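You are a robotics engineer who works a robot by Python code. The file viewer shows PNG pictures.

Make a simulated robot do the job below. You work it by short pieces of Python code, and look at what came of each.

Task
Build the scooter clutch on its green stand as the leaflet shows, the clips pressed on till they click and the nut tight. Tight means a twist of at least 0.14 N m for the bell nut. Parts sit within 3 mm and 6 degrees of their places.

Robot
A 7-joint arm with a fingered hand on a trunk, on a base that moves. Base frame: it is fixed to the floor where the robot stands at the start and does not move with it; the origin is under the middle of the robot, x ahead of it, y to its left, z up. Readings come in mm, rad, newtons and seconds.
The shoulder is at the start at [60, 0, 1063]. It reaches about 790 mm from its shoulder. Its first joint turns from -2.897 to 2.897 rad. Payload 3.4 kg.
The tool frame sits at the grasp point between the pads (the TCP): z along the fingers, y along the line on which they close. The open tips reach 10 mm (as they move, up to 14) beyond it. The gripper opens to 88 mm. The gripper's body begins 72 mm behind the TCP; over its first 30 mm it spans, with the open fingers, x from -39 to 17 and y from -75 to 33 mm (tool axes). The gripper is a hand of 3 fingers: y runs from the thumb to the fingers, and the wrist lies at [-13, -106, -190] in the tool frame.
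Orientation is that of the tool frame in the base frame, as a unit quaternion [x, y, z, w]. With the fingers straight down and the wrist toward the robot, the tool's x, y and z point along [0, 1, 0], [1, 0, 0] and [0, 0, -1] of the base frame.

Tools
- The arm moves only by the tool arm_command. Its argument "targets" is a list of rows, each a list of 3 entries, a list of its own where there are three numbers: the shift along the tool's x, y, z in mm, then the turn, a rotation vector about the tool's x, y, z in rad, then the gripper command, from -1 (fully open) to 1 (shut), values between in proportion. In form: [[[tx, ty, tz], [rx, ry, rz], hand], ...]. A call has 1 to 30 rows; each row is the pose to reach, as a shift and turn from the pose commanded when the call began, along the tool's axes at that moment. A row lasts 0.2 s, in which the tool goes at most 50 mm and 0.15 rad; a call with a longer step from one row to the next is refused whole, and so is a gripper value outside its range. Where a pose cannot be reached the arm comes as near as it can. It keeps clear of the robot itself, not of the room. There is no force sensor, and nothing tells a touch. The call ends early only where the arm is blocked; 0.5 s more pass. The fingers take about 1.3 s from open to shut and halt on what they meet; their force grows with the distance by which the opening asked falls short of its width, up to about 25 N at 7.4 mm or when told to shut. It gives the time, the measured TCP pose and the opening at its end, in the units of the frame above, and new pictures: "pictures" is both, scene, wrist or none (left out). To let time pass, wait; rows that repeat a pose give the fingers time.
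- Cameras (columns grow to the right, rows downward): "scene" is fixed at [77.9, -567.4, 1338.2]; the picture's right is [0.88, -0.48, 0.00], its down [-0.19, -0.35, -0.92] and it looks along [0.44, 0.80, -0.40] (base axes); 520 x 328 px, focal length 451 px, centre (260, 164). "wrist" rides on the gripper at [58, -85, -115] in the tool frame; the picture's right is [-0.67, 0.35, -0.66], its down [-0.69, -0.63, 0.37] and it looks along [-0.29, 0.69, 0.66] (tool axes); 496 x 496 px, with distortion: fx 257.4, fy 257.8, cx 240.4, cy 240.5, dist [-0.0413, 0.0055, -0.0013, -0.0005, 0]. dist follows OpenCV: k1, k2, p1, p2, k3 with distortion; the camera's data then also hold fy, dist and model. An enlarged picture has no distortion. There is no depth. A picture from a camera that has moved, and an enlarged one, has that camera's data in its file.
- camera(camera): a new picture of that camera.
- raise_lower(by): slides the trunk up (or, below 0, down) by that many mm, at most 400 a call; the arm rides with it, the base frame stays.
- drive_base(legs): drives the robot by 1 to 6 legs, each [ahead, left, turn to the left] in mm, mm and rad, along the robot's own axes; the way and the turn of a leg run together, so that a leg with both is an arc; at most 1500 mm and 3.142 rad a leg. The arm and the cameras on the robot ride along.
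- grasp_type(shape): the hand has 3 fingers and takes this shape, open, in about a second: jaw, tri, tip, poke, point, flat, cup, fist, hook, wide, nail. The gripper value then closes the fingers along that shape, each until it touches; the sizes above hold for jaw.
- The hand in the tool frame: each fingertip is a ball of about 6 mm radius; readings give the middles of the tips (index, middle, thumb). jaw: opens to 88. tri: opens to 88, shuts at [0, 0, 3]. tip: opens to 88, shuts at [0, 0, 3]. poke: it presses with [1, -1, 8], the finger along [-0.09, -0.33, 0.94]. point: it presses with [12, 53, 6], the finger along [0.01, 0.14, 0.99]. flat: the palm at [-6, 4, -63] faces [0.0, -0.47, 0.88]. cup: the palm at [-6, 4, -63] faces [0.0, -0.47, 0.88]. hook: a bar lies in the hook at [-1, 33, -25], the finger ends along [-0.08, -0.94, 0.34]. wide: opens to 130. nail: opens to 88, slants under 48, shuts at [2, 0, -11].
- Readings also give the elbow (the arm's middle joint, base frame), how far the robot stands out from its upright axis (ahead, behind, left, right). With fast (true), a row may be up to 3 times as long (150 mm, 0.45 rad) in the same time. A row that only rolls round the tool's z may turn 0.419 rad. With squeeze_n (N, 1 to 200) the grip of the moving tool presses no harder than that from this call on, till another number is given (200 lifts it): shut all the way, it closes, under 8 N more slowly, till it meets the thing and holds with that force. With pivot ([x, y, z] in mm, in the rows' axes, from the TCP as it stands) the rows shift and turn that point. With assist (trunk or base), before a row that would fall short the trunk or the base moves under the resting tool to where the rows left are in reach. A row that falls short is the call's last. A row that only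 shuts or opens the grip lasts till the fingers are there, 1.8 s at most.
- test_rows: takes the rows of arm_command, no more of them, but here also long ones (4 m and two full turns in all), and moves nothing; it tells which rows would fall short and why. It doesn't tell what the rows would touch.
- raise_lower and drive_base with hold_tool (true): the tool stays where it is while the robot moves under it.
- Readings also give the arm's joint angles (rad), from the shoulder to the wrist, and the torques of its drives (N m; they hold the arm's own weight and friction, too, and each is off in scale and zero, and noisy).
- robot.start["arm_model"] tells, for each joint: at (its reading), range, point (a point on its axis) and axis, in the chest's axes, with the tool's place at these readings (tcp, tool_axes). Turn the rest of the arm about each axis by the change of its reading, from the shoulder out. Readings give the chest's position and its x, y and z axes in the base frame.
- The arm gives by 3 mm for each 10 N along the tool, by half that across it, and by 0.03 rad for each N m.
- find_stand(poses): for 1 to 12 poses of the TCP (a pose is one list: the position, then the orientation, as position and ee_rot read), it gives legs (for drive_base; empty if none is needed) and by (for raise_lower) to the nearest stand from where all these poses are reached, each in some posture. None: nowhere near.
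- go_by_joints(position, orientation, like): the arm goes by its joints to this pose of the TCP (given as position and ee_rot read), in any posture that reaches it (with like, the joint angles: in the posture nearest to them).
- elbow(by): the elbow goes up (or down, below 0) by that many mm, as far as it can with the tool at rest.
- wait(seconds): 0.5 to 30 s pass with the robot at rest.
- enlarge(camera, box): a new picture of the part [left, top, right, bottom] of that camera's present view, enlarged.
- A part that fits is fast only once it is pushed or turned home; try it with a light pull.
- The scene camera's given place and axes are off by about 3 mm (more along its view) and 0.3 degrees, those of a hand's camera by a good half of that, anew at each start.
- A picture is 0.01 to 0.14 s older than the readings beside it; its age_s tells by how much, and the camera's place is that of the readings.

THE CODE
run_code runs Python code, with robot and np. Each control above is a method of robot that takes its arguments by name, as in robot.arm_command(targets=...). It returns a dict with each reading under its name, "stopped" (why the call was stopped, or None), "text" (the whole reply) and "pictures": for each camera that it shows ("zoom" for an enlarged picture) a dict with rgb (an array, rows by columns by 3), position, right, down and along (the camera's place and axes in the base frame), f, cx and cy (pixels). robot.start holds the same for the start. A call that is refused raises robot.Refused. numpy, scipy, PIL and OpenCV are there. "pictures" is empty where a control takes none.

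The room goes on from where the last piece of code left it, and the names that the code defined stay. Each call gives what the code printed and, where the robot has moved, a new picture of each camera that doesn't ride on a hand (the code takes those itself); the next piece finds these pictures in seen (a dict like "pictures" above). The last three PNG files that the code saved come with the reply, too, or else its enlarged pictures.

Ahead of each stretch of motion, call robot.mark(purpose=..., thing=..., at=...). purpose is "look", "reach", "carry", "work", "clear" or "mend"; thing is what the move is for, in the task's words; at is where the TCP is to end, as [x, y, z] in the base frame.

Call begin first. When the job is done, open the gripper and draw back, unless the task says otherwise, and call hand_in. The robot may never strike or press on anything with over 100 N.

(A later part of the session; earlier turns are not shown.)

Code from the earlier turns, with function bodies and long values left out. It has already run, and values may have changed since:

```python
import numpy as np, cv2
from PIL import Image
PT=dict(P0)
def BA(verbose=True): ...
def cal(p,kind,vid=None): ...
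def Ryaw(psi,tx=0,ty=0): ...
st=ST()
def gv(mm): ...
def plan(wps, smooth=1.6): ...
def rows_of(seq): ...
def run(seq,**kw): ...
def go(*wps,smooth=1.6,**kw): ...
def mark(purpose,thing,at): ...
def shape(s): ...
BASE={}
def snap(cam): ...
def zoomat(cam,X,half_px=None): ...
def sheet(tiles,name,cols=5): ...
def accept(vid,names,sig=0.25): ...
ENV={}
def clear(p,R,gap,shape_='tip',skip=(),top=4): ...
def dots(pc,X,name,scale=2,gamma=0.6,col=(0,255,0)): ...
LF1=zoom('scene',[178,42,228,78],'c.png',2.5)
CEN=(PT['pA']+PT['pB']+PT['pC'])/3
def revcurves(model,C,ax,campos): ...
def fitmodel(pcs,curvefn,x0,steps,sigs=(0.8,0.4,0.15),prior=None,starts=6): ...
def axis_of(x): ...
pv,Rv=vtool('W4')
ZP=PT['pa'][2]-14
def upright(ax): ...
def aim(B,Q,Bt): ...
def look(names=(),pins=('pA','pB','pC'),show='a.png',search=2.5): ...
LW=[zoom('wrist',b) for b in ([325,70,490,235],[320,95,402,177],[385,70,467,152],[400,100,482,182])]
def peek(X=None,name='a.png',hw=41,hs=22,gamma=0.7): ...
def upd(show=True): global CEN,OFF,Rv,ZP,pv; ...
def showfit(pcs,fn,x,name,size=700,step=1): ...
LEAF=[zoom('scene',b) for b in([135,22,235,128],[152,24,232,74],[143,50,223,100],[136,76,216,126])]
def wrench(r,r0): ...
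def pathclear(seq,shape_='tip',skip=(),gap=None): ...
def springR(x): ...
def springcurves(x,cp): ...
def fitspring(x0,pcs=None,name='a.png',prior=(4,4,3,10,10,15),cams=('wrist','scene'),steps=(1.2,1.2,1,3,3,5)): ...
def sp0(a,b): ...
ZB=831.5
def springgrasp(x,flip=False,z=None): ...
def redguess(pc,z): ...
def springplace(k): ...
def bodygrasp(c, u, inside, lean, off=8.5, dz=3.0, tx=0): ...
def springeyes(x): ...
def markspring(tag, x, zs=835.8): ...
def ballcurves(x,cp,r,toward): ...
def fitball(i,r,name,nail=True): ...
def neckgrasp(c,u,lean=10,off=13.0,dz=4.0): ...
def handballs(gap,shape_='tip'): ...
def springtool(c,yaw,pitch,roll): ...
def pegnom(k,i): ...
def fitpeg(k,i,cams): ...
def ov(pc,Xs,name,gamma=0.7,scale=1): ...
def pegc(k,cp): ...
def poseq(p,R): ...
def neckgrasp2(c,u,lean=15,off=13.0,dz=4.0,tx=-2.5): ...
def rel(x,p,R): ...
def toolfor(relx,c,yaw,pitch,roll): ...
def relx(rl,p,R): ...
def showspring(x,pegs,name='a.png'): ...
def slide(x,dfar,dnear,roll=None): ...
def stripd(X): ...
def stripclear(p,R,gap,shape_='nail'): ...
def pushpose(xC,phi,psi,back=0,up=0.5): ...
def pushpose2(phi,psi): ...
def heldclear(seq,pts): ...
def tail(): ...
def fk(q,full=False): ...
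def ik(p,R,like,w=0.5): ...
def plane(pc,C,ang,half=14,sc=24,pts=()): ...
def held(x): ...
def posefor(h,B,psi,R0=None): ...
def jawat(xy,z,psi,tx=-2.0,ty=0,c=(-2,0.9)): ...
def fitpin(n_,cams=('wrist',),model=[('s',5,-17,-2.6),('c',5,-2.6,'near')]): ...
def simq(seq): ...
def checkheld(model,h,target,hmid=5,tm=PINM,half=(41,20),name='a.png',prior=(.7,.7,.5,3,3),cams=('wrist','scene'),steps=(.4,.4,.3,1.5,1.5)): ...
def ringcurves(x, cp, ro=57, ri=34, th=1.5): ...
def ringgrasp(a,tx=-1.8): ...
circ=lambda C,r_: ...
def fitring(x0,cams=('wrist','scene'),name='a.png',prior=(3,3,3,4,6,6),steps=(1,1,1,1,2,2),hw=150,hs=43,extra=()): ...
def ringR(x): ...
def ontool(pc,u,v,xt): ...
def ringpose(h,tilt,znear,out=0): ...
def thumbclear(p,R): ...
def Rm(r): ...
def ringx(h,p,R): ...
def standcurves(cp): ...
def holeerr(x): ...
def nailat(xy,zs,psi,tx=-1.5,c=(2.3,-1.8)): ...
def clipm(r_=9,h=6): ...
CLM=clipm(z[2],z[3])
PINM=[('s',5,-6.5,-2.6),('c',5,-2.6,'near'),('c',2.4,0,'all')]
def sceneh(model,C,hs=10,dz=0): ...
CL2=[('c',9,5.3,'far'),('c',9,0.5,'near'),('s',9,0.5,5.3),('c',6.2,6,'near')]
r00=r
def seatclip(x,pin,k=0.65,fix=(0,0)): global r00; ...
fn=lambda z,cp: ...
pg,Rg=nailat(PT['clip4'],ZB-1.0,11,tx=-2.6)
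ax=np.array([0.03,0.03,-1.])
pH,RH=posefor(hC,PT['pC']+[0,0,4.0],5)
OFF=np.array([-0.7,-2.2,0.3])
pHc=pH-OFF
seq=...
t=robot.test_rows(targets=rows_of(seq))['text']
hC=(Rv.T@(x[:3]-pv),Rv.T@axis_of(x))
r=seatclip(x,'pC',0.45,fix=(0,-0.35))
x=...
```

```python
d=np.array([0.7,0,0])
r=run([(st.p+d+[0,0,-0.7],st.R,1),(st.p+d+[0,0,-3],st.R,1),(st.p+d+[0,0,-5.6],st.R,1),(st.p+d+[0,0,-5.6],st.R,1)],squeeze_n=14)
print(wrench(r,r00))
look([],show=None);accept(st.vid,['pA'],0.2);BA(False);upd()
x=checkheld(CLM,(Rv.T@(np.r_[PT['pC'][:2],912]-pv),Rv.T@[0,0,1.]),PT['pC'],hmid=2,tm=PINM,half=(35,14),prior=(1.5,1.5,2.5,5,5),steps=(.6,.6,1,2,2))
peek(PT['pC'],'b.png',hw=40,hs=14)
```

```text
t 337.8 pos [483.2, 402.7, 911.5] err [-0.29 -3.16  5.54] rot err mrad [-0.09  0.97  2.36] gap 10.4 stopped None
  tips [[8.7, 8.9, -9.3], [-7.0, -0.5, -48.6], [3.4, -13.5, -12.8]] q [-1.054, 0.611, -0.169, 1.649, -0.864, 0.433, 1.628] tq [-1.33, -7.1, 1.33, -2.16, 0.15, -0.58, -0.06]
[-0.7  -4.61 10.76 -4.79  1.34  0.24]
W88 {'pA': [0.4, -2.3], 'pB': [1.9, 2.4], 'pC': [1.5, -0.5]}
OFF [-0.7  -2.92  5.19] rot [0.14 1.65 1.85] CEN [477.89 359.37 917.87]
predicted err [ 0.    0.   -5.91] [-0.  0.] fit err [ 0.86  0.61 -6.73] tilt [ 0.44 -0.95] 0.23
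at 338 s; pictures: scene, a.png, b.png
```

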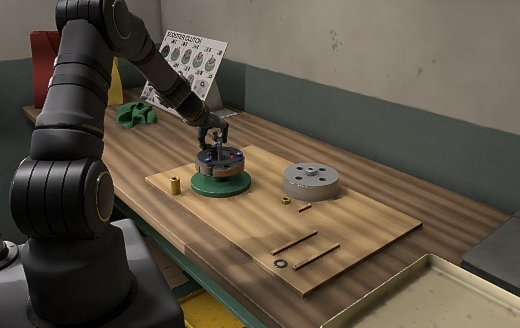

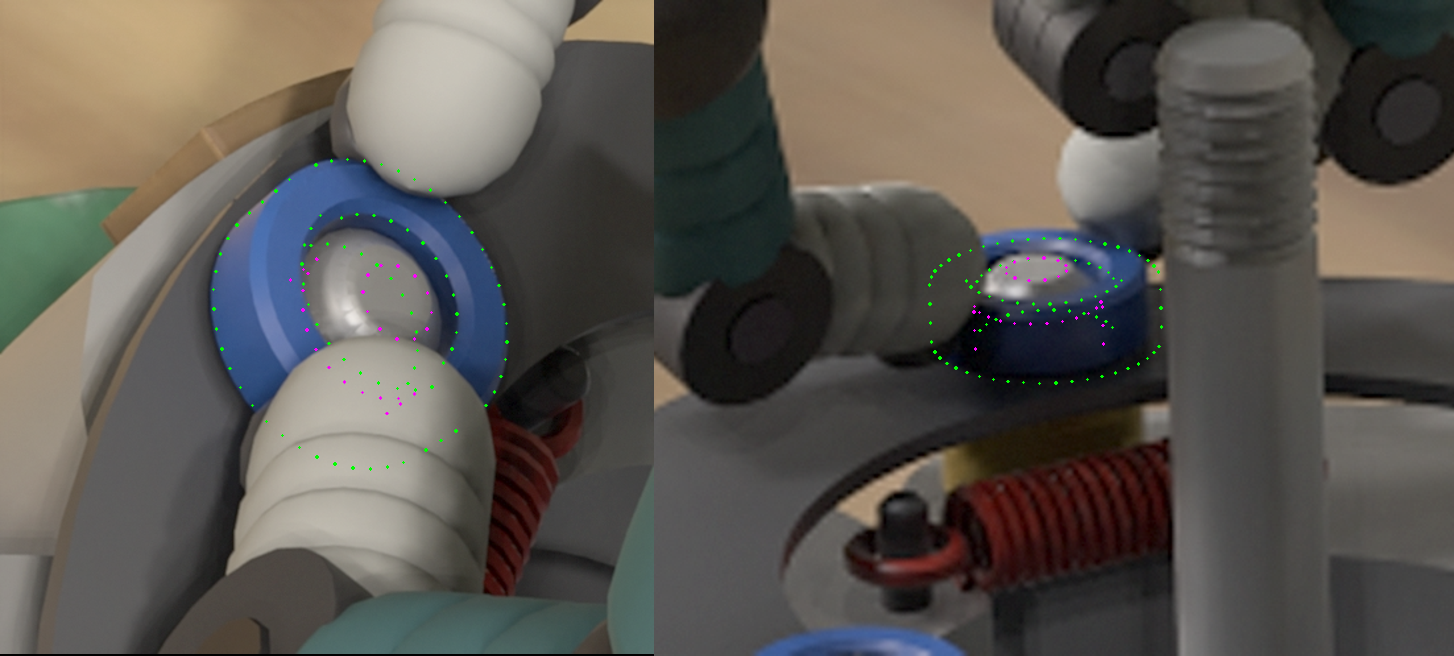

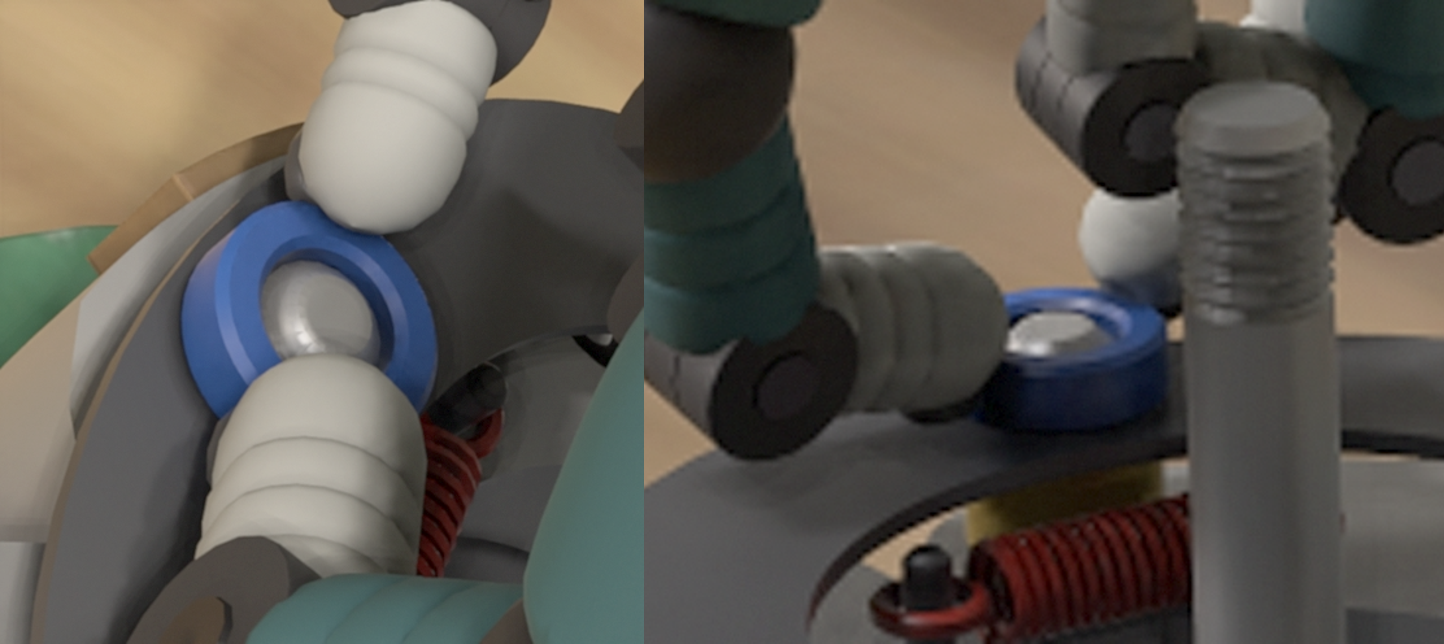

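```python
r=run([(st.p+[0,0.5,4.5],st.R,1),(st.p+[0,1,8.3],st.R,1),(st.p+[0,1,8.3],st.R,1)],squeeze_n=9)
print(wrench(r,r00))
peek(PT['pC'],'a.png',hw=40,hs=14)
```

```text
t 338.8 pos [483.4, 404.9, 912.9] err [-0.09 -1.96 -1.36] rot err mrad [-5.72  0.33  6.49] gap 9.2 stopped None
  tips [[2.2, 9.6, -9.7], [-7.1, -0.3, -50.4], [2.2, -14.4, -10.6]] q [-1.047, 0.607, -0.155, 1.641, -0.852, 0.443, 1.606] tq [-0.7, -13.49, -0.88, -6.07, -0.34, -0.46, 0.22]
[ 0.27 -1.99 -1.24 -2.15  0.33  0.41]
at 339 s; pictures: scene, a.png
```

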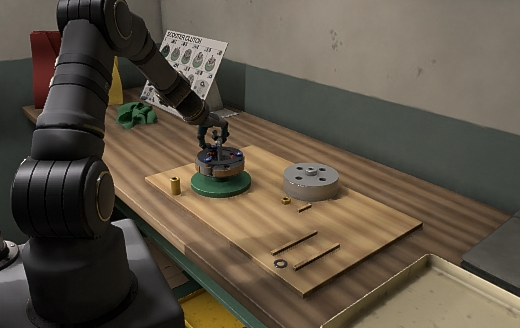

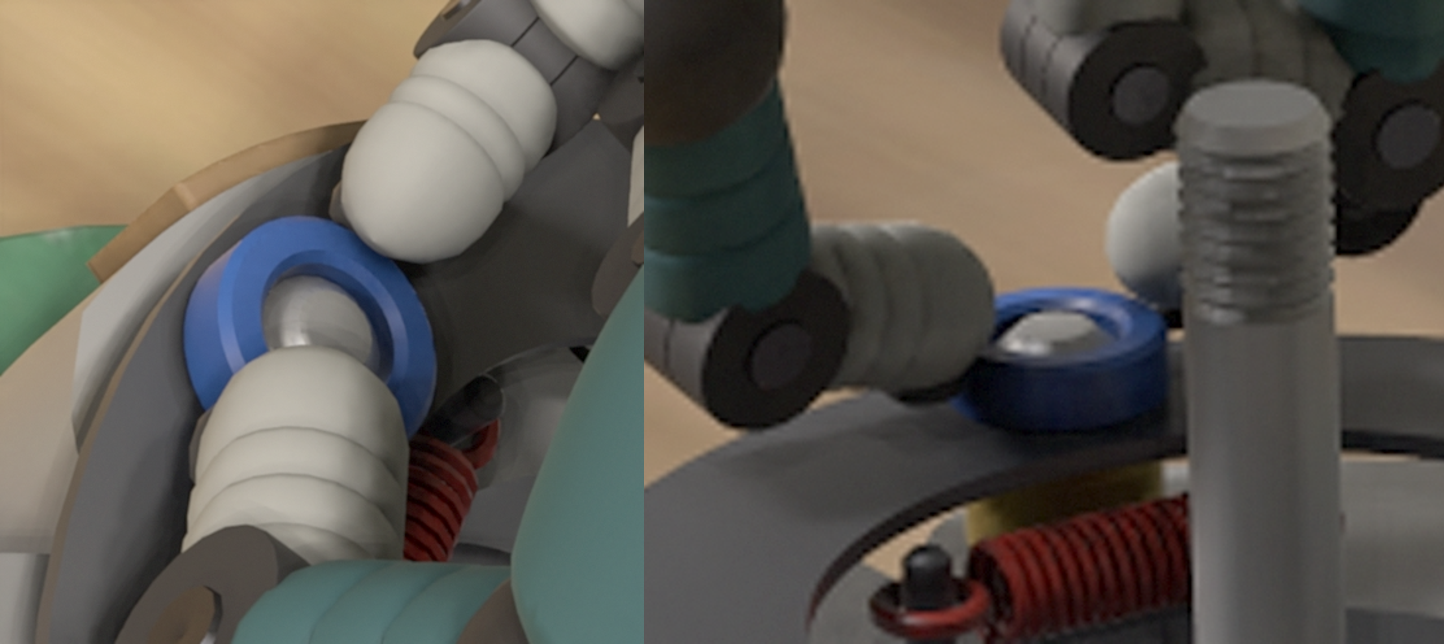

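```python
ENV['clC']=(PT['pC'][:2].copy(),9,918);ENV['shoes']=(CEN[:2].copy(),63,899.5)
mark('clear','blue clip',st.p+[0,0,20])
r=run([(st.p+[0,0,-1],st.R,gv(18)),(st.p+[0,0,-0.5],st.R,gv(27))],squeeze_n=8)
OFF=np.array([-0.6,-1.7,0.0])
pg,Rg=jawat(PT['sleeve'],ZB+40-6+3,40,tx=-1.5,c=(-2,0));ph=pg+[0,0,20]-OFF
seq=plan([dict(p=st.p+[0,1,11],v=8),dict(p=st.p+[-16,8,22],R=Ryaw(8,-2,0),v=24),dict(p=[395,410,930],g=gv(55),R=Ryaw(28,-1.5),v=42),dict(p=ph+[0,2,24],R=Rg,v=34)])
print(len(seq),pathclear(seq[1:],'nail'),clear(seq[-1][0],Rg,88,'jaw',top=2),clear(pg,Rg,36,'jaw',skip=('sleeve',),top=2));t=robot.test_rows(targets=rows_of(seq+[(ph,Rg,0),(pg,Rg,0)]))['text'];print(t)
assert 'every row' in t
mark('reach','brass sleeve',pg)
r=run(seq);shape('jaw')
r=go(dict(p=ph,g=gv(38),v=9,n=3))
look(['sleeve'],pins=('pA','pC'),show='a.png')
peek(PT['sleeve'],'b.png',hw=90,hs=35)
ps=cal(zoomat('scene',np.r_[CEN[:2],908],32),'scene');dots(ps,[],'c.png',scale=2,gamma=0.7)
```

```text
t 340.1 pos [481.9, 405.2, 914.2] err [-1.59 -1.66  0.44] rot err mrad [-3.06  0.37  7.91] gap 27.5 stopped None
  tips [[0.5, 19.9, -10.7], [-7.6, -3.2, -41.4], [1.1, -19.7, -12.2]] q [-1.051, 0.604, -0.159, 1.644, -0.853, 0.445, 1.611] tq [-0.02, -11.3, -0.6, -4.77, -0.18, -0.13, 0.06]
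9 [(13.0, 'thumb', 'clC', 0), (18.7, 'index', 'clC', 1), (22.4, 'index', 'clC', 2)] [(15.4, 'middle', 'shoes'), (18.3, 'middle', 'ring')] [(16.9, 'middle', 'shoes'), (21.4, 'middle', 'green')]
every row is in reach
fingertips at the last pose, as now bent (base frame): [[375.0, 380.0, 879.0], [362.0, 359.0, 910.0], [345.0, 354.0, 880.0]]
t 342.4 pos [361.5, 369.2, 912.0] err [-1.06 -3.31 -0.5 ] rot err mrad [ 0.75 -3.66  6.15] gap 54.8 stopped None
  tips [[1.0, 32.9, -6.8], [-6.7, -3.7, -40.0], [0.5, -34.1, -8.0]] q [-1.096, 0.278, -0.089, 2.124, -1.073, 0.194, 1.319] tq [0.63, -8.22, 0.22, -4.17, 0.0, -0.21, 0.03]
t 343.3 pos [361.6, 369.3, 911.8] err [-0.96 -3.21 -0.7 ] rot err mrad [ 0.77 -3.68  5.31] gap 78.0 stopped None
  tips [[3.8, 49.1, 1.3], [-8.8, 44.1, 3.8], [1.4, -49.2, 2.4]] q [-1.094, 0.278, -0.087, 2.122, -1.068, 0.195, 1.316] tq [0.13, -8.39, 0.0, -4.41, -0.09, -0.15, 0.04]
t 345.0 pos [360.0, 368.1, 888.7] err [-2.56 -2.41  0.2 ] rot err mrad [ 0.77 -3.68  5.31] gap 40.0 stopped None
  tips [[5.3, 26.0, 4.1], [-8.9, 27.0, 4.2], [-0.8, -27.2, 2.5]] q [-1.274, 0.347, -0.283, 2.138, -1.33, 0.115, 1.627] tq [-0.06, -8.26, -0.55, -4.1, -0.03, 0.03, 0.09]
W89 {'pA': [2.5, -2.5], 'pC': [-0.6, 2.4], 'sleeve': [0.1, -0.8]}
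at 345 s; pictures: scene, a.png, b.png, c.png
```

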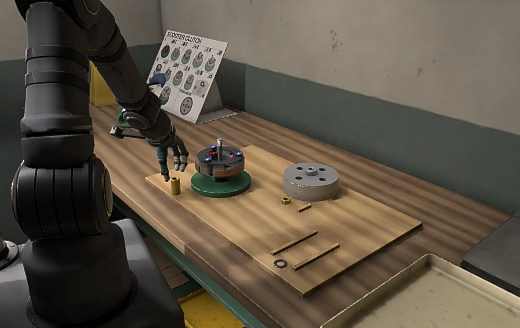

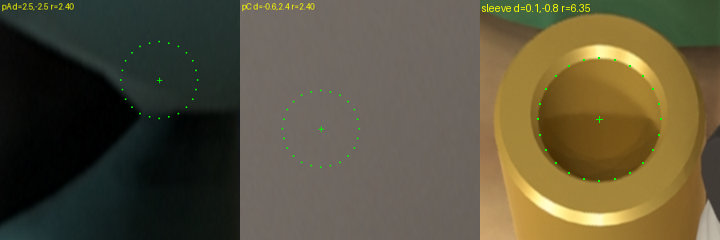

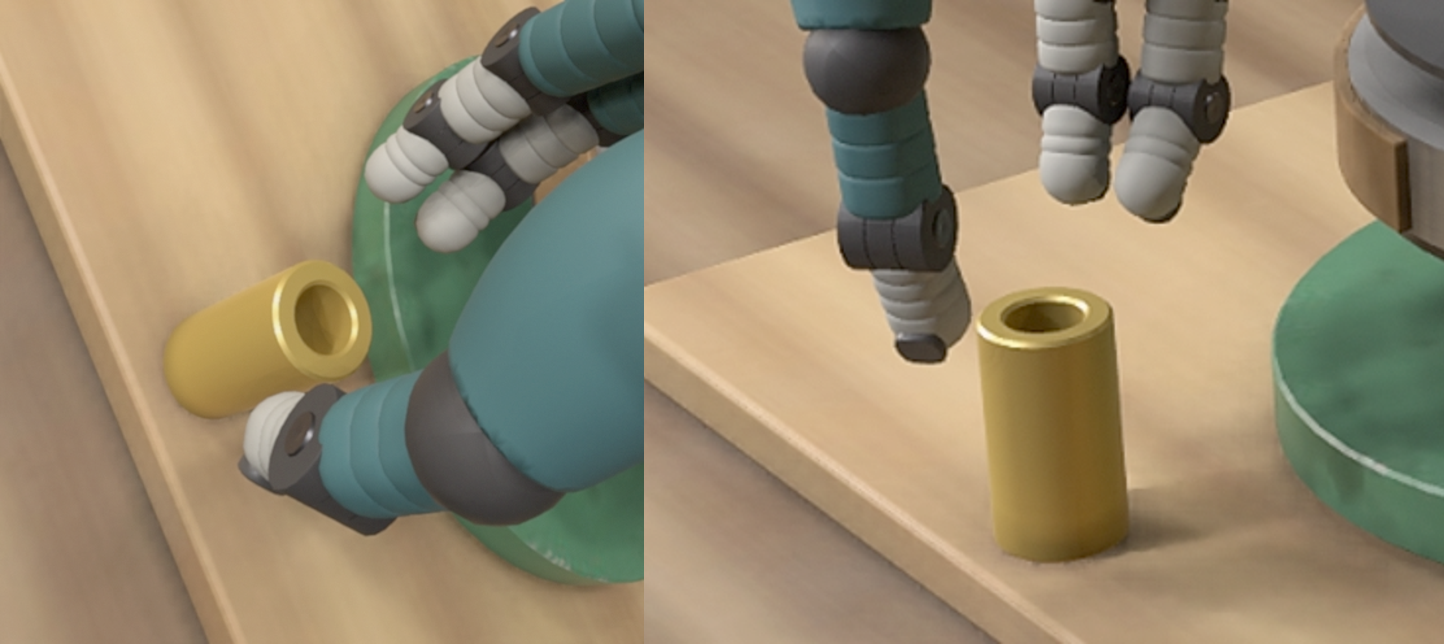

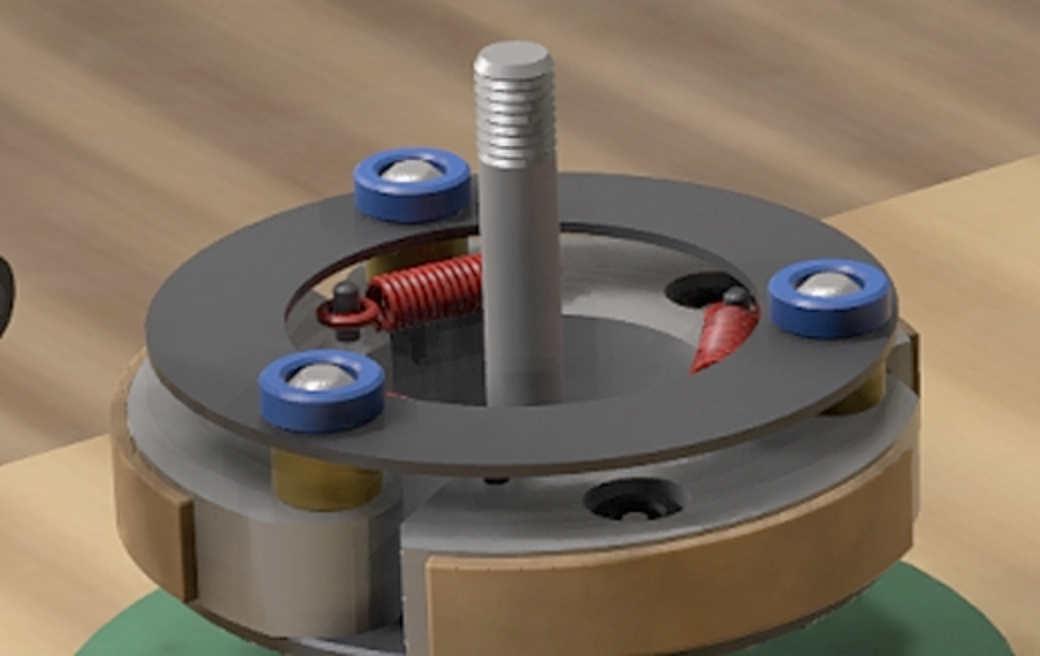

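```python
for k in('pA','pB','pC'): print(k,sceneh(CL2,np.r_[PT[k][:2],912.3],dz=3)[0])
accept(st.vid,['sleeve'],0.2);BA(False);upd()
def slm(r_,h): return [('c',r_,h-0.7,'far'),('c',r_,0.6,'near'),('s',r_,0.6,h-0.7),('c',6.35,h-0.9,'far'),('c',7.2,h,'near')]
C0=np.r_[PT['sleeve'][:2],ZB]
pcs=[cal(zoomat('wrist',C0+[0,0,22],60),'wrist',st.vid),cal(zoomat('scene',C0+[0,0,20],25),'scene')]
fn=lambda z,cp:revcurves(slm(z[2],z[3]),np.r_[z[:2],z[4]],[0,0,1],cp)
z,s=fitmodel(pcs,fn,[*C0[:2],11.3,40,ZB],[.5,.5,.3,.3,.3],prior=np.array([2,2,1,1,.5]));print(z,s);showfit(pcs,fn,z,'a.png',size=500)
SLM=slm(z[2],z[3]);C0=np.r_[z[:2],z[4]]
pg,Rg=jawat(C0,ZB+40-7.5+3,40,tx=-1.5,c=(-2,0))
r=go(dict(p=pg-OFF+[0,0,6],R=Rg,v=10),dict(p=pg-OFF,v=6),smooth=1.0)
r=run([(st.p,st.R,1)]*2,squeeze_n=9)
peek(C0+[0,0,28],'b.png',hw=60,hs=25)
```

```text
pA [ -0.08 912.09   0.33]
pB [ -0.15 912.19   0.31]
pC [ -0.38 912.23   0.33]
OFF [-1.26 -1.86 -0.43] rot [ 0.4  -1.18  5.7 ] CEN [477.89 359.37 917.88]
[363.31 367.22  10.82  40.19 831.06] 0.3251919822812742
t 346.3 pos [361.2, 367.8, 867.6] err [-2.02 -2.77  0.17] rot err mrad [-3.82  0.67  5.3 ] gap 36.9 stopped None
  tips [[4.7, 25.4, 4.3], [-8.5, 25.4, 3.2], [0.5, -26.1, 1.3]] q [-1.316, 0.419, -0.332, 2.131, -1.826, 0.089, 2.15] tq [0.47, -9.05, -0.43, -3.69, -0.08, 0.3, 0.1]
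t 347.9 pos [361.1, 367.9, 867.5] err [-2.12 -2.67  0.07] rot err mrad [-3.82  0.67  5.3 ] gap 13.8 stopped None
  tips [[5.2, 9.3, 2.7], [-9.3, 11.1, 2.6], [-0.2, -15.7, 1.9]] q [-1.316, 0.419, -0.33, 2.131, -1.826, 0.089, 2.15] tq [0.14, -8.91, -0.67, -4.2, -0.04, 0.24, 0.1]
at 348 s; pictures: scene, a.png, b.png
```

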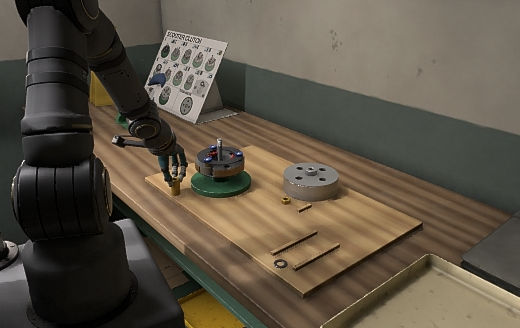

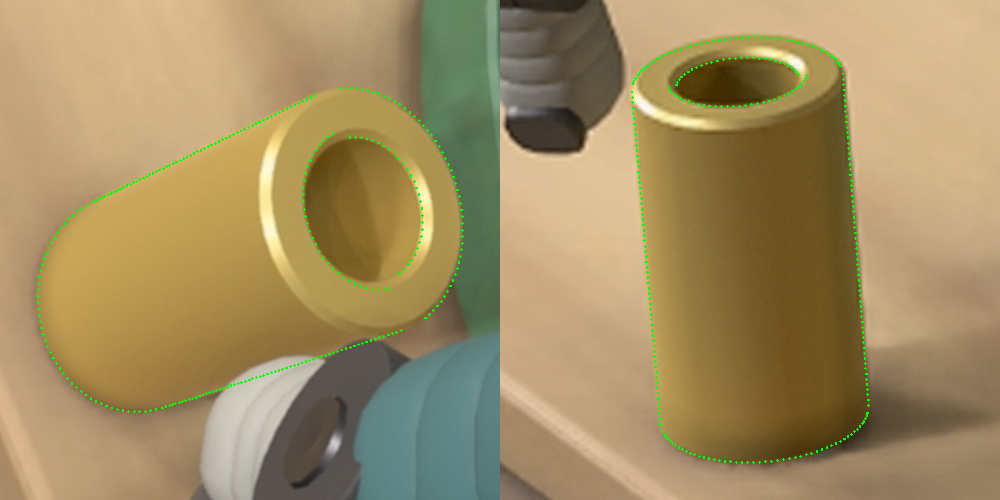

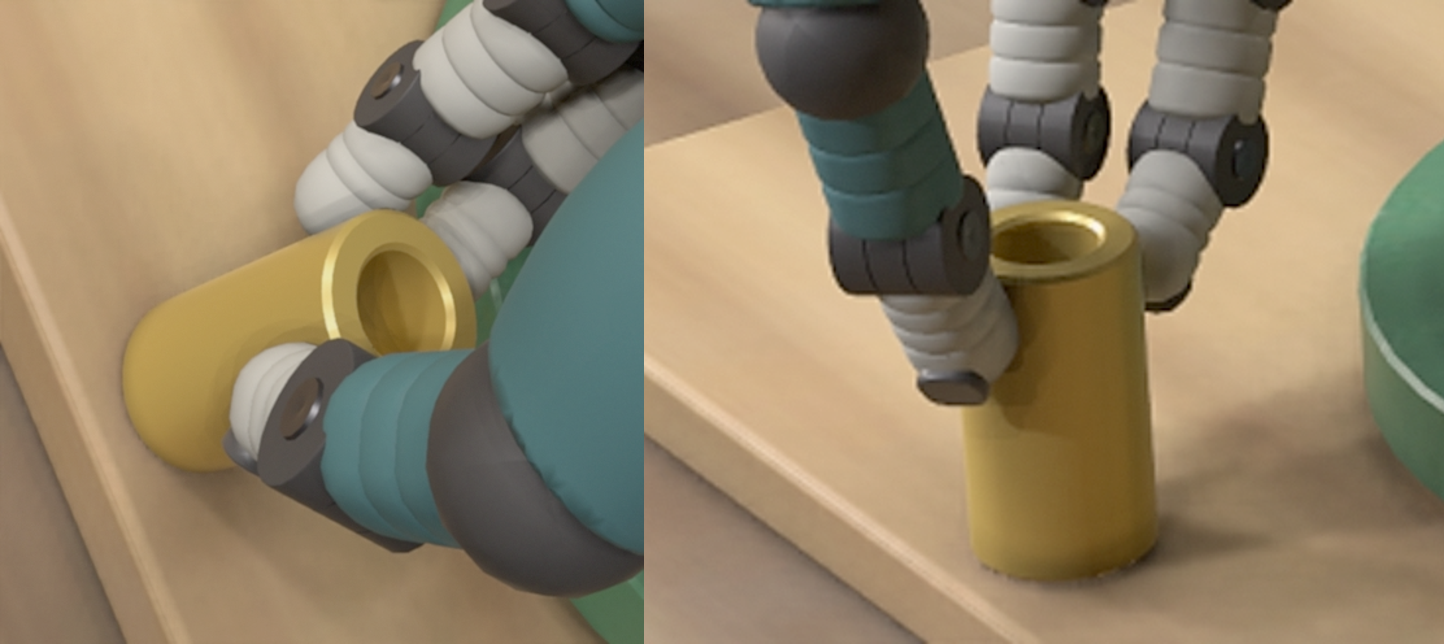

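```python
look([],pins=(),show=None);upd()
x=checkheld(SLM,(Rv.T@(C0-pv),Rv.T@[0,0,1.]),C0,hmid=40,half=(60,25),prior=(1.5,1.5,.7,3,3),steps=(.7,.7,.3,1,1),name='b.png')
hS=held(x);print(hS)
SH=np.r_[CEN[:2],953.3]
pH,RH=posefor(hS,SH+[0,0,5],40);OFF=np.array([-0.8,-1.8,-0.1]);pHc=pH-OFF
seq=plan([dict(p=st.p+[0,0,15],v=14),dict(p=st.p+[12,-1,95],v=42),dict(p=pHc+[-30,2,10],R=RH,v=42),dict(p=pHc+[-2,0,6],v=24),dict(p=pHc,v=7)])
print(len(seq),pathclear(seq,'jaw',skip=('sleeve',),gap=14));sv=ENV.pop('sleeve');print([heldclear([s],[(hS[0]+hS[1]*3+np.array([9*np.cos(a),9*np.sin(a),0]),3) for a in np.arange(0,6.3,.5)])[:2] for s in seq])
t=robot.test_rows(targets=rows_of(seq))['text'];print(t);print(simq(seq)[::2])
```

```text
W90 {}
OFF [ 0.01 -1.02  1.04] rot [-4.71 -0.16  4.29] CEN [477.89 359.37 917.88]
predicted err [0. 0. 0.] [0. 0.] fit err [-0.75 -1.44 -0.04] tilt [ 0.26 -0.45] 0.20
(array([-2.3 , -3.82, 37.37]), array([-0.01,  0.02, -1.  ]))
9 [(20.4, 'middle', 'shoes', 0), (22.7, 'middle', 'shoes', 1), (33.1, 'middle', 'shoes', 2)]
[(29.5, 'green'), (29.3, 'green'), (34.9, 'shoes'), (32.2, 'ring'), (33.4, 'clA'), (19.9, 'shaft'), (11.9, 'shaft'), (7.6, 'shaft'), (5.5, 'shaft')]
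every row is in reach
fingertips at the last pose, as now bent (base frame): [[482.0, 374.0, 993.0], [493.0, 364.0, 993.0], [466.0, 354.0, 994.0]]
[[-1.36  0.42 -0.39  2.13 -1.74  0.07  2.08]
 [-0.93  0.25  0.07  2.1  -0.96  0.24  1.17]
 [-0.65  0.22  0.27  1.93 -0.5   0.38  0.6 ]
 [-0.51  0.32  0.32  1.73 -0.37  0.46  0.36]
 [-0.5   0.36  0.32  1.71 -0.37  0.45  0.34]]
at 348 s; pictures: scene, b.png
```

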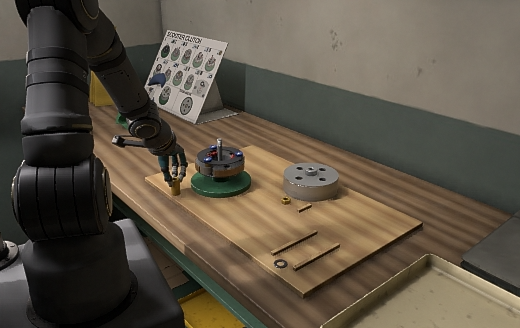

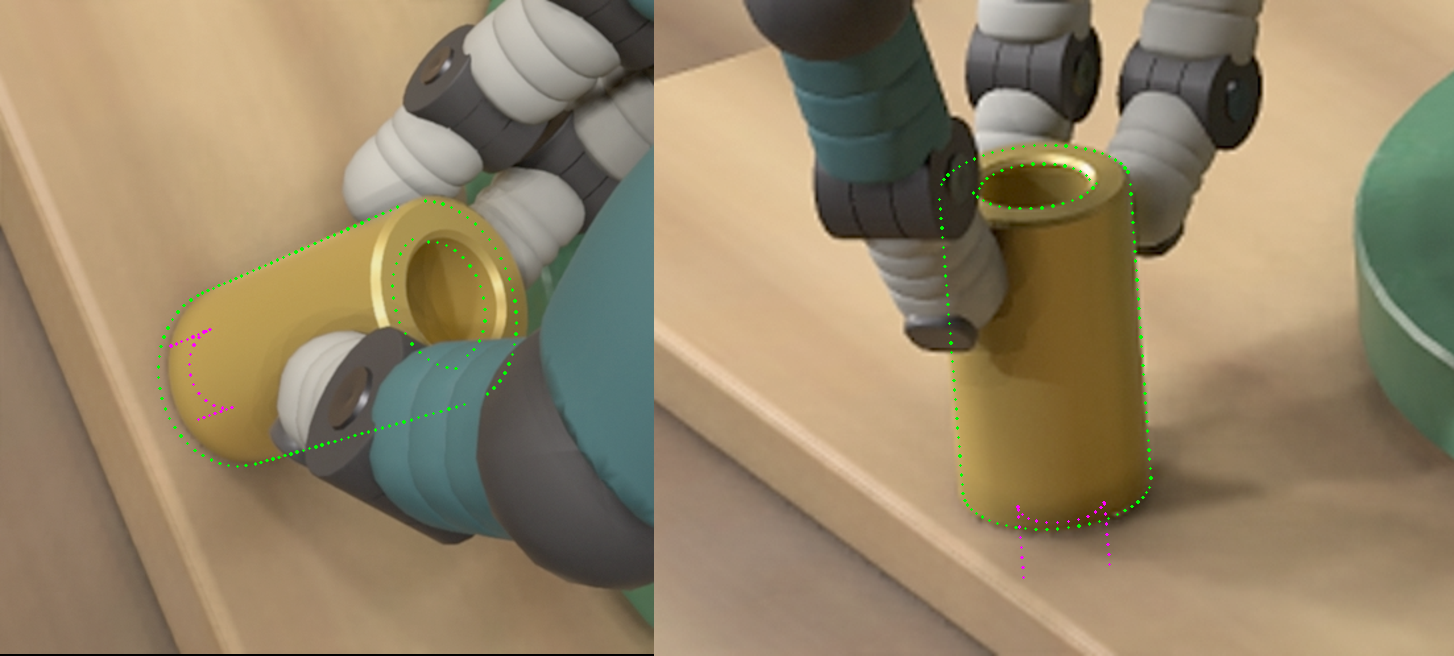

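```python
for n in ['LEAF','LW','LF1']:
    v=globals()[n]; print(n,type(v), (v.keys() if isinstance(v,dict) else getattr(v,'size',None)))
for i,(p,R,g) in enumerate(seq): print(i,np.round(p,1),np.round(np.degrees(np.arctan2(R[1,1],R[0,1])),1),g)
print(ENV)
snap('scene'); Image.fromarray(BASE['scene']['rgb']).resize((1040,656)).save('s.png')
```

```text
LEAF <class 'list'> None
LW <class 'list'> None
LF1 <class 'dict'> dict_keys(['position', 'right', 'down', 'along', 'f', 'cx', 'cy', 'age_s', 'rgb'])
0 [363.2 370.6 871.7] 40.0 1.0
1 [364.7 370.4 890.3] 40.0 1.0
2 [369.7 370.  925.9] 40.0 1.0
3 [383.  369.4 961. ] 40.0 1.0
4 [413.1 368.4 984.7] 40.0 1.0
5 [ 445.7  367.2 1000.6] 40.0 1.0
6 [ 469.3  365.8 1002.4] 40.0 1.0
7 [478.5 365.2 997.8] 40.0 1.0
8 [479.2 365.2 995.8] 40.0 1
{'pA': (array([436.97, 338.42]), 5, np.float64(917.8860814142232)), 'pB': (array([516.59, 334.4 ]), 5, np.float64(917.8301604014682)), 'pC': (array([480.11, 405.29]), 5, np.float64(917.9231313056175)), 'pa': (array([474.99, 314.42]), 7, np.float64(897.1439928691316)), 'pb': (array([518.26, 379.23]), 7, np.float64(897.1439928691316)), 'pc': (array([440.52, 384.4 ]), 7, np.float64(897.1439928691316)), 'shaft': (array([477.89, 359.37]), 6, np.float64(953.1439928691316)), 'plate': (array([477.89, 359.37]), 57, np.float64(881.1439928691316)), 'green': (array([477.89, 359.37]), 75, 846.5), 'bell': (array([659.45, 233.85]), 66, 873.5), 'hub': (array([659.45, 233.85]), 14.5, 888.5), 'nut': (array([571.18, 203.52]), 11, 841), 'spB': (array([516.67, 334.46]), 8, np.float64(909.2552291799651)), 'spC': (array([480.15, 405.44]), 8, np.float64(909.2552291799651)), 'spA': (array([436.97, 338.56]), 8, np.float64(909.2552291799651)), 'ring': (array([477.91, 359.45]), 56, 911.2), 'clB': (array([516.62, 334.45]), 9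, 918), 'clA': (array([437.  , 338.47]), 9, 918), 'clC': (array([480.11, 405.29]), 9, 918), 'shoes': (array([477.89, 359.37]), 63, 899.5)}
at 348 s; pictures: s.png
```

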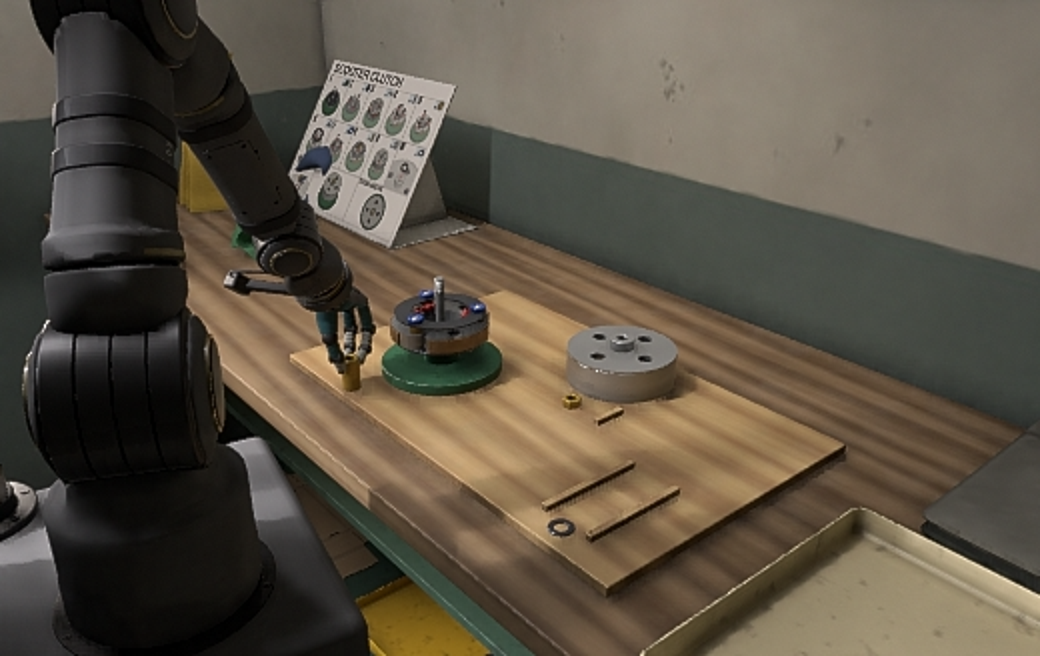

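```python
mark('carry','brass sleeve',pH)
r=run(seq,squeeze_n=9)
look(pins=('pA','pB','pC'),show='b.png')
Image.fromarray(BASE['wrist']['rgb']).resize((992,992)).save('w.png')
```

```text
t 350.2 pos [479.1, 364.6, 996.9] err [-0.11 -0.62  1.09] rot err mrad [-6.3   1.35 -1.03] gap 13.5 stopped None
  tips [[5.2, 9.3, 2.7], [-9.6, 10.9, 2.6], [-0.2, -15.7, 1.9]] q [-0.513, 0.354, 0.3, 1.707, -0.353, 0.452, 0.325] tq [-0.23, -9.83, 0.74, -5.24, -0.12, -0.57, 0.11]
W91 {'pA': [-0.6, 0.4], 'pB': [-1.3, 0.3], 'pC': [-1.0, 0.5]}
at 350 s; pictures: scene, b.png, w.png
```

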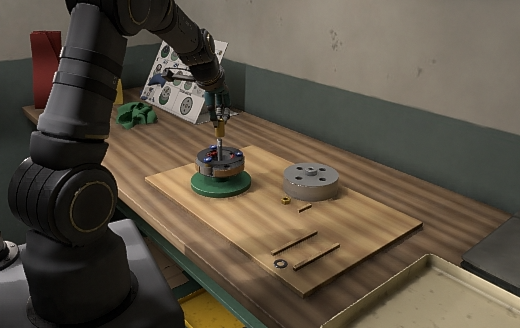

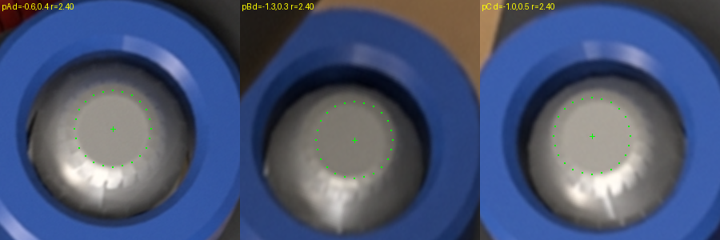

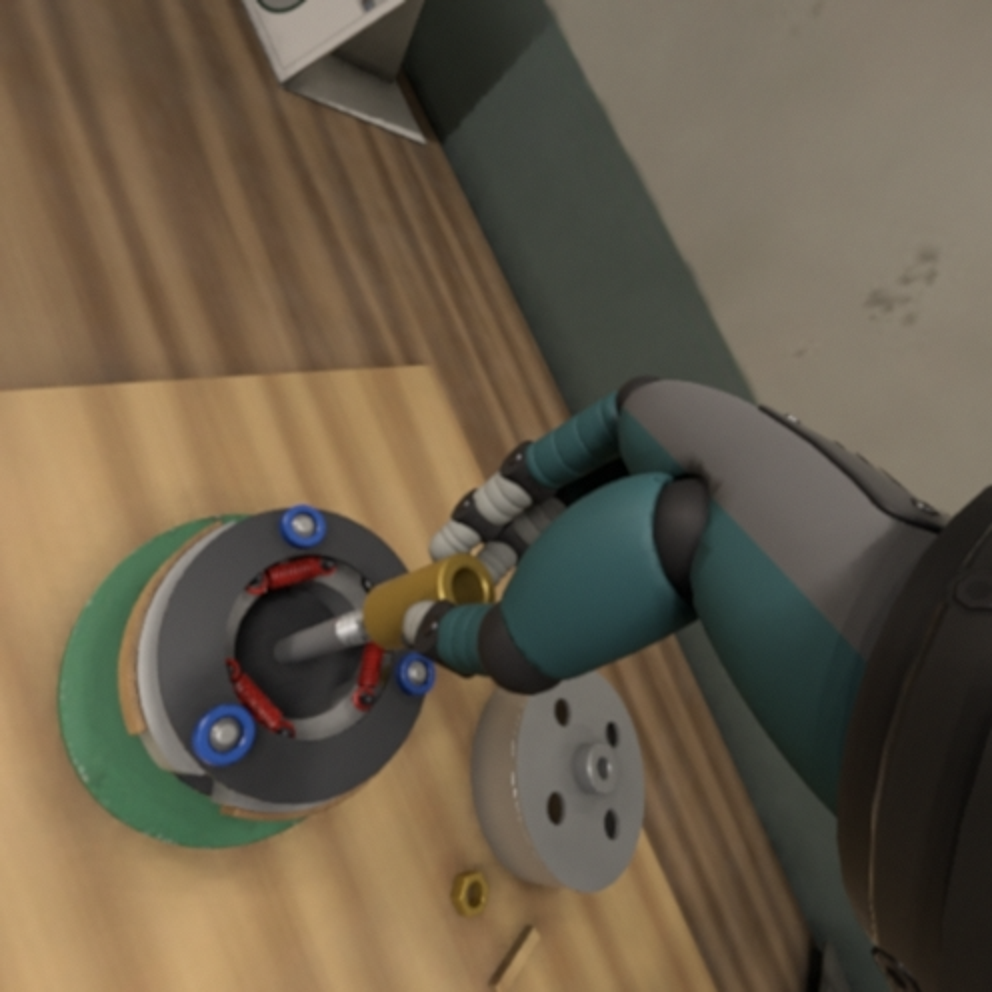

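```python
accept(st.vid,['pA','pB','pC'],0.25);BA(False);upd()
SH=np.r_[CEN[:2],953.3]
SHM=[('s',6,-45,-1.2),('c',6,-1.2,'near'),('c',4.9,0,'all')]
x=checkheld(SLM,hS,SH,hmid=25,tm=SHM,half=(55,25),prior=(1.5,1.5,1.5,3,3),steps=(.7,.7,.7,1.5,1.5))
```

```text
OFF [ 0.29 -1.56 -0.13] rot [-4.73  2.03  0.41] CEN [477.88 359.37 917.85]
predicted err [1.02 0.06 4.99] [0.12 0.27] fit err [1.46 0.22 6.48] tilt [ 0.45 -0.68] 0.26
at 350 s; pictures: a.png
```

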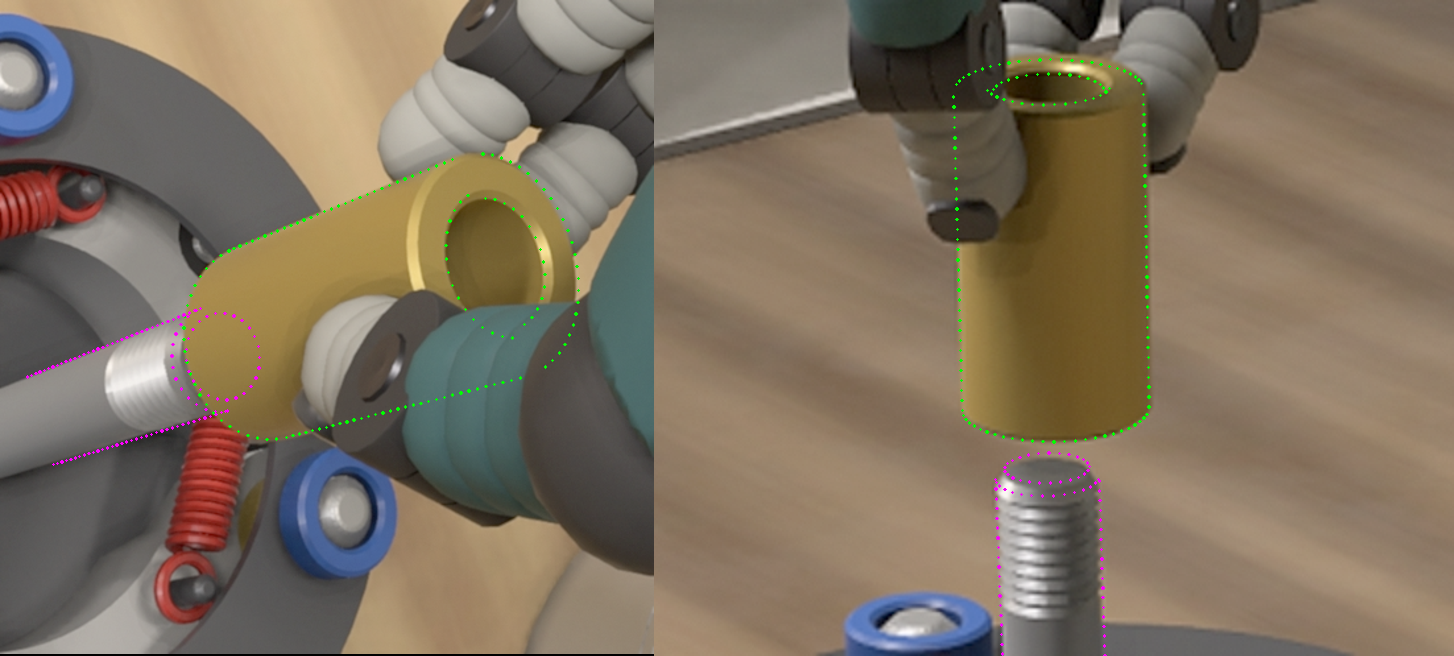

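```python
B=SH+np.array([1.2,0.2,6.0]);Q=upright(axis_of(np.r_[0,0,0,0.3,-0.3]))
p1,R1=aim(B,Q,SH+[0,0,2.5]);p2,_=aim(B,Q,SH+[0,0,-8]);p3,_=aim(B,Q,np.r_[SH[:2],ZP+0.8])
print(p1,p2,p3)
print(clear(p3+OFF,R1,20,'jaw',skip=('shaft',),top=6),clear(p3+OFF,R1,32,'jaw',skip=('shaft',),top=6))
seq=plan([dict(p=p1,R=R1,n=1.5),dict(p=p2,v=7),dict(p=p3+[0,0,10],v=22),dict(p=p3,v=8)])
print(len(seq),robot.test_rows(targets=rows_of(seq))['text'][:300])
```

```text
[477.82 365.21 992.28] [477.82 365.21 981.78] [477.82 365.21 918.4 ]
[(-1.8, 'thumb', 'ring'), (-1.0, 'index', 'ring'), (-0.7, 'middle', 'ring'), (9.9, 'thumb', 'shoes'), (10.7, 'index', 'shoes'), (11.0, 'middle', 'shoes')] [(-1.9, 'thumb', 'ring'), (-0.8, 'index', 'ring'), (-0.6, 'middle', 'ring'), (7.7, 'thumb', 'clA'), (9.8, 'thumb', 'shoes'), (10.4, 'index', 'clC')]
9 every row is in reach
fingertips at the last pose, as now bent (base frame): [[481.0, 373.0, 916.0], [492.0, 363.0, 916.0], [465.0, 353.0, 916.0]]
at 350 s; pictures: scene
```

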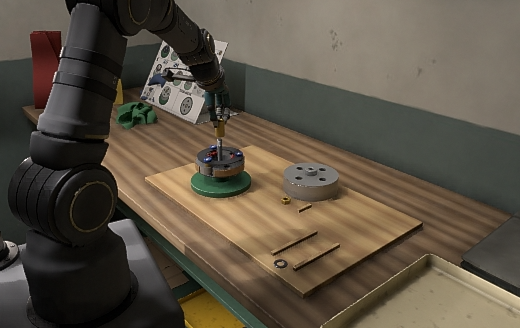

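```python
mark('carry','brass sleeve',p3)
r0=st.last
r=go(dict(p=p1,R=R1,n=1.3),dict(p=p2,v=8),smooth=1.0)
print(wrench(r,r0))
peek(SH+[0,0,12],hw=55,hs=25)
```

```text
t 351.4 pos [477.5, 364.2, 982.9] err [-0.32 -1.01  1.12] rot err mrad [-5.28 -2.48 -1.11] gap 12.8 stopped None
  tips [[5.2, 9.3, 2.7], [-9.6, 10.9, 2.6], [-0.2, -15.7, 1.9]] q [-0.548, 0.367, 0.267, 1.737, -0.398, 0.408, 0.374] tq [-0.01, -9.71, 0.59, -5.11, -0.12, -0.55, 0.1]
[-0.16  0.59  0.27  0.51  0.15 -0.1 ]
at 351 s; pictures: scene, a.png
```

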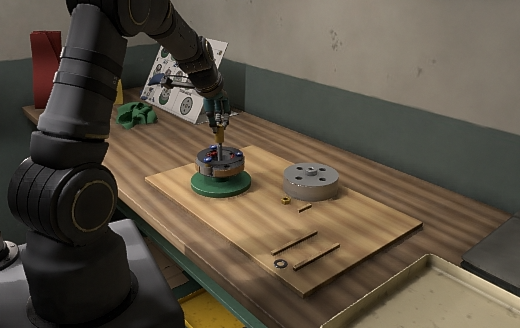

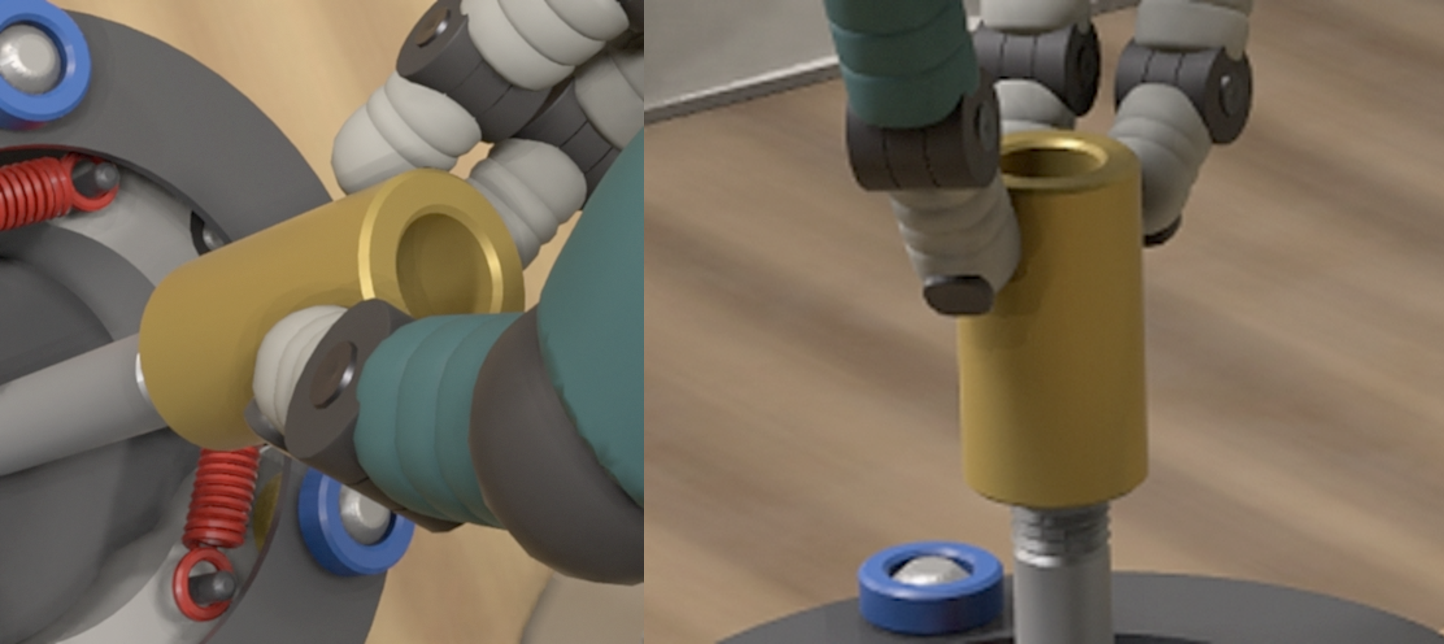

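```python
r0=st.last
r=go(dict(p=p3+[0,0,9],v=22),dict(p=p3,v=8),smooth=1.2)
print(wrench(r,r0))
peek(SH+[0,0,-40],hw=65,hs=32)
```

```text
t 352.9 pos [477.0, 363.1, 917.6] err [-0.82 -2.11 -0.8 ] rot err mrad [-5.28 -2.48 -1.11] gap 12.8 stopped None
  tips [[5.2, 9.3, 2.7], [-9.6, 10.9, 2.6], [-0.2, -15.7, 1.9]] q [-0.663, 0.476, 0.129, 1.794, -0.511, 0.236, 0.511] tq [-0.32, -10.32, 0.36, -4.79, -0.1, -0.51, 0.11]
[ 2.7   2.15 -1.05  2.01 -2.44  0.02]
at 353 s; pictures: scene, a.png
```

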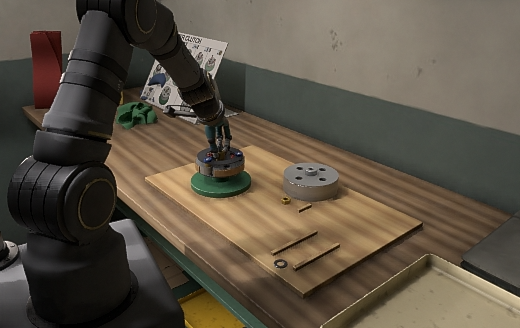

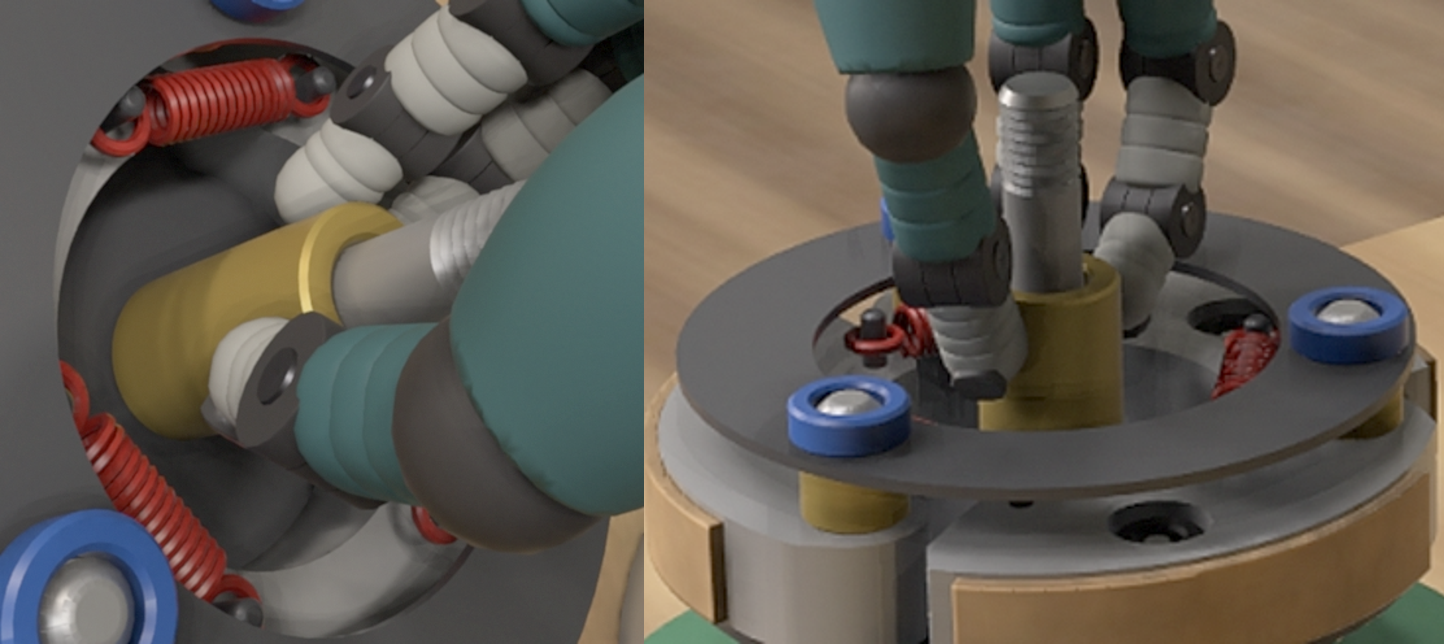

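```python
print(len(LEAF),len(LW),[type(a) for a in LEAF[:1]],[type(a) for a in LW[:1]])
def toim(a):
    if isinstance(a,dict): return Image.fromarray(a['rgb'])
    if isinstance(a,np.ndarray): return Image.fromarray(a)
    return a
print([toim(a).size for a in LEAF],[toim(a).size for a in LW],toim(LF1).size)
sheet([toim(a).resize((496,496)) for a in LW],'a.png')
toim(LF1).resize((992,int(992*toim(LF1).height/toim(LF1).width))).save('b.png')
Image.fromarray(BASE['wrist']['rgb']).resize((992,992)).save('w.png')
```

```text
4 4 [<class 'dict'>] [<class 'dict'>]
[(520, 328), (520, 328), (520, 328), (520, 328)] [(496, 496), (496, 496), (496, 496), (496, 496)] (520, 328)
at 353 s; pictures: a.png, b.png, w.png
```

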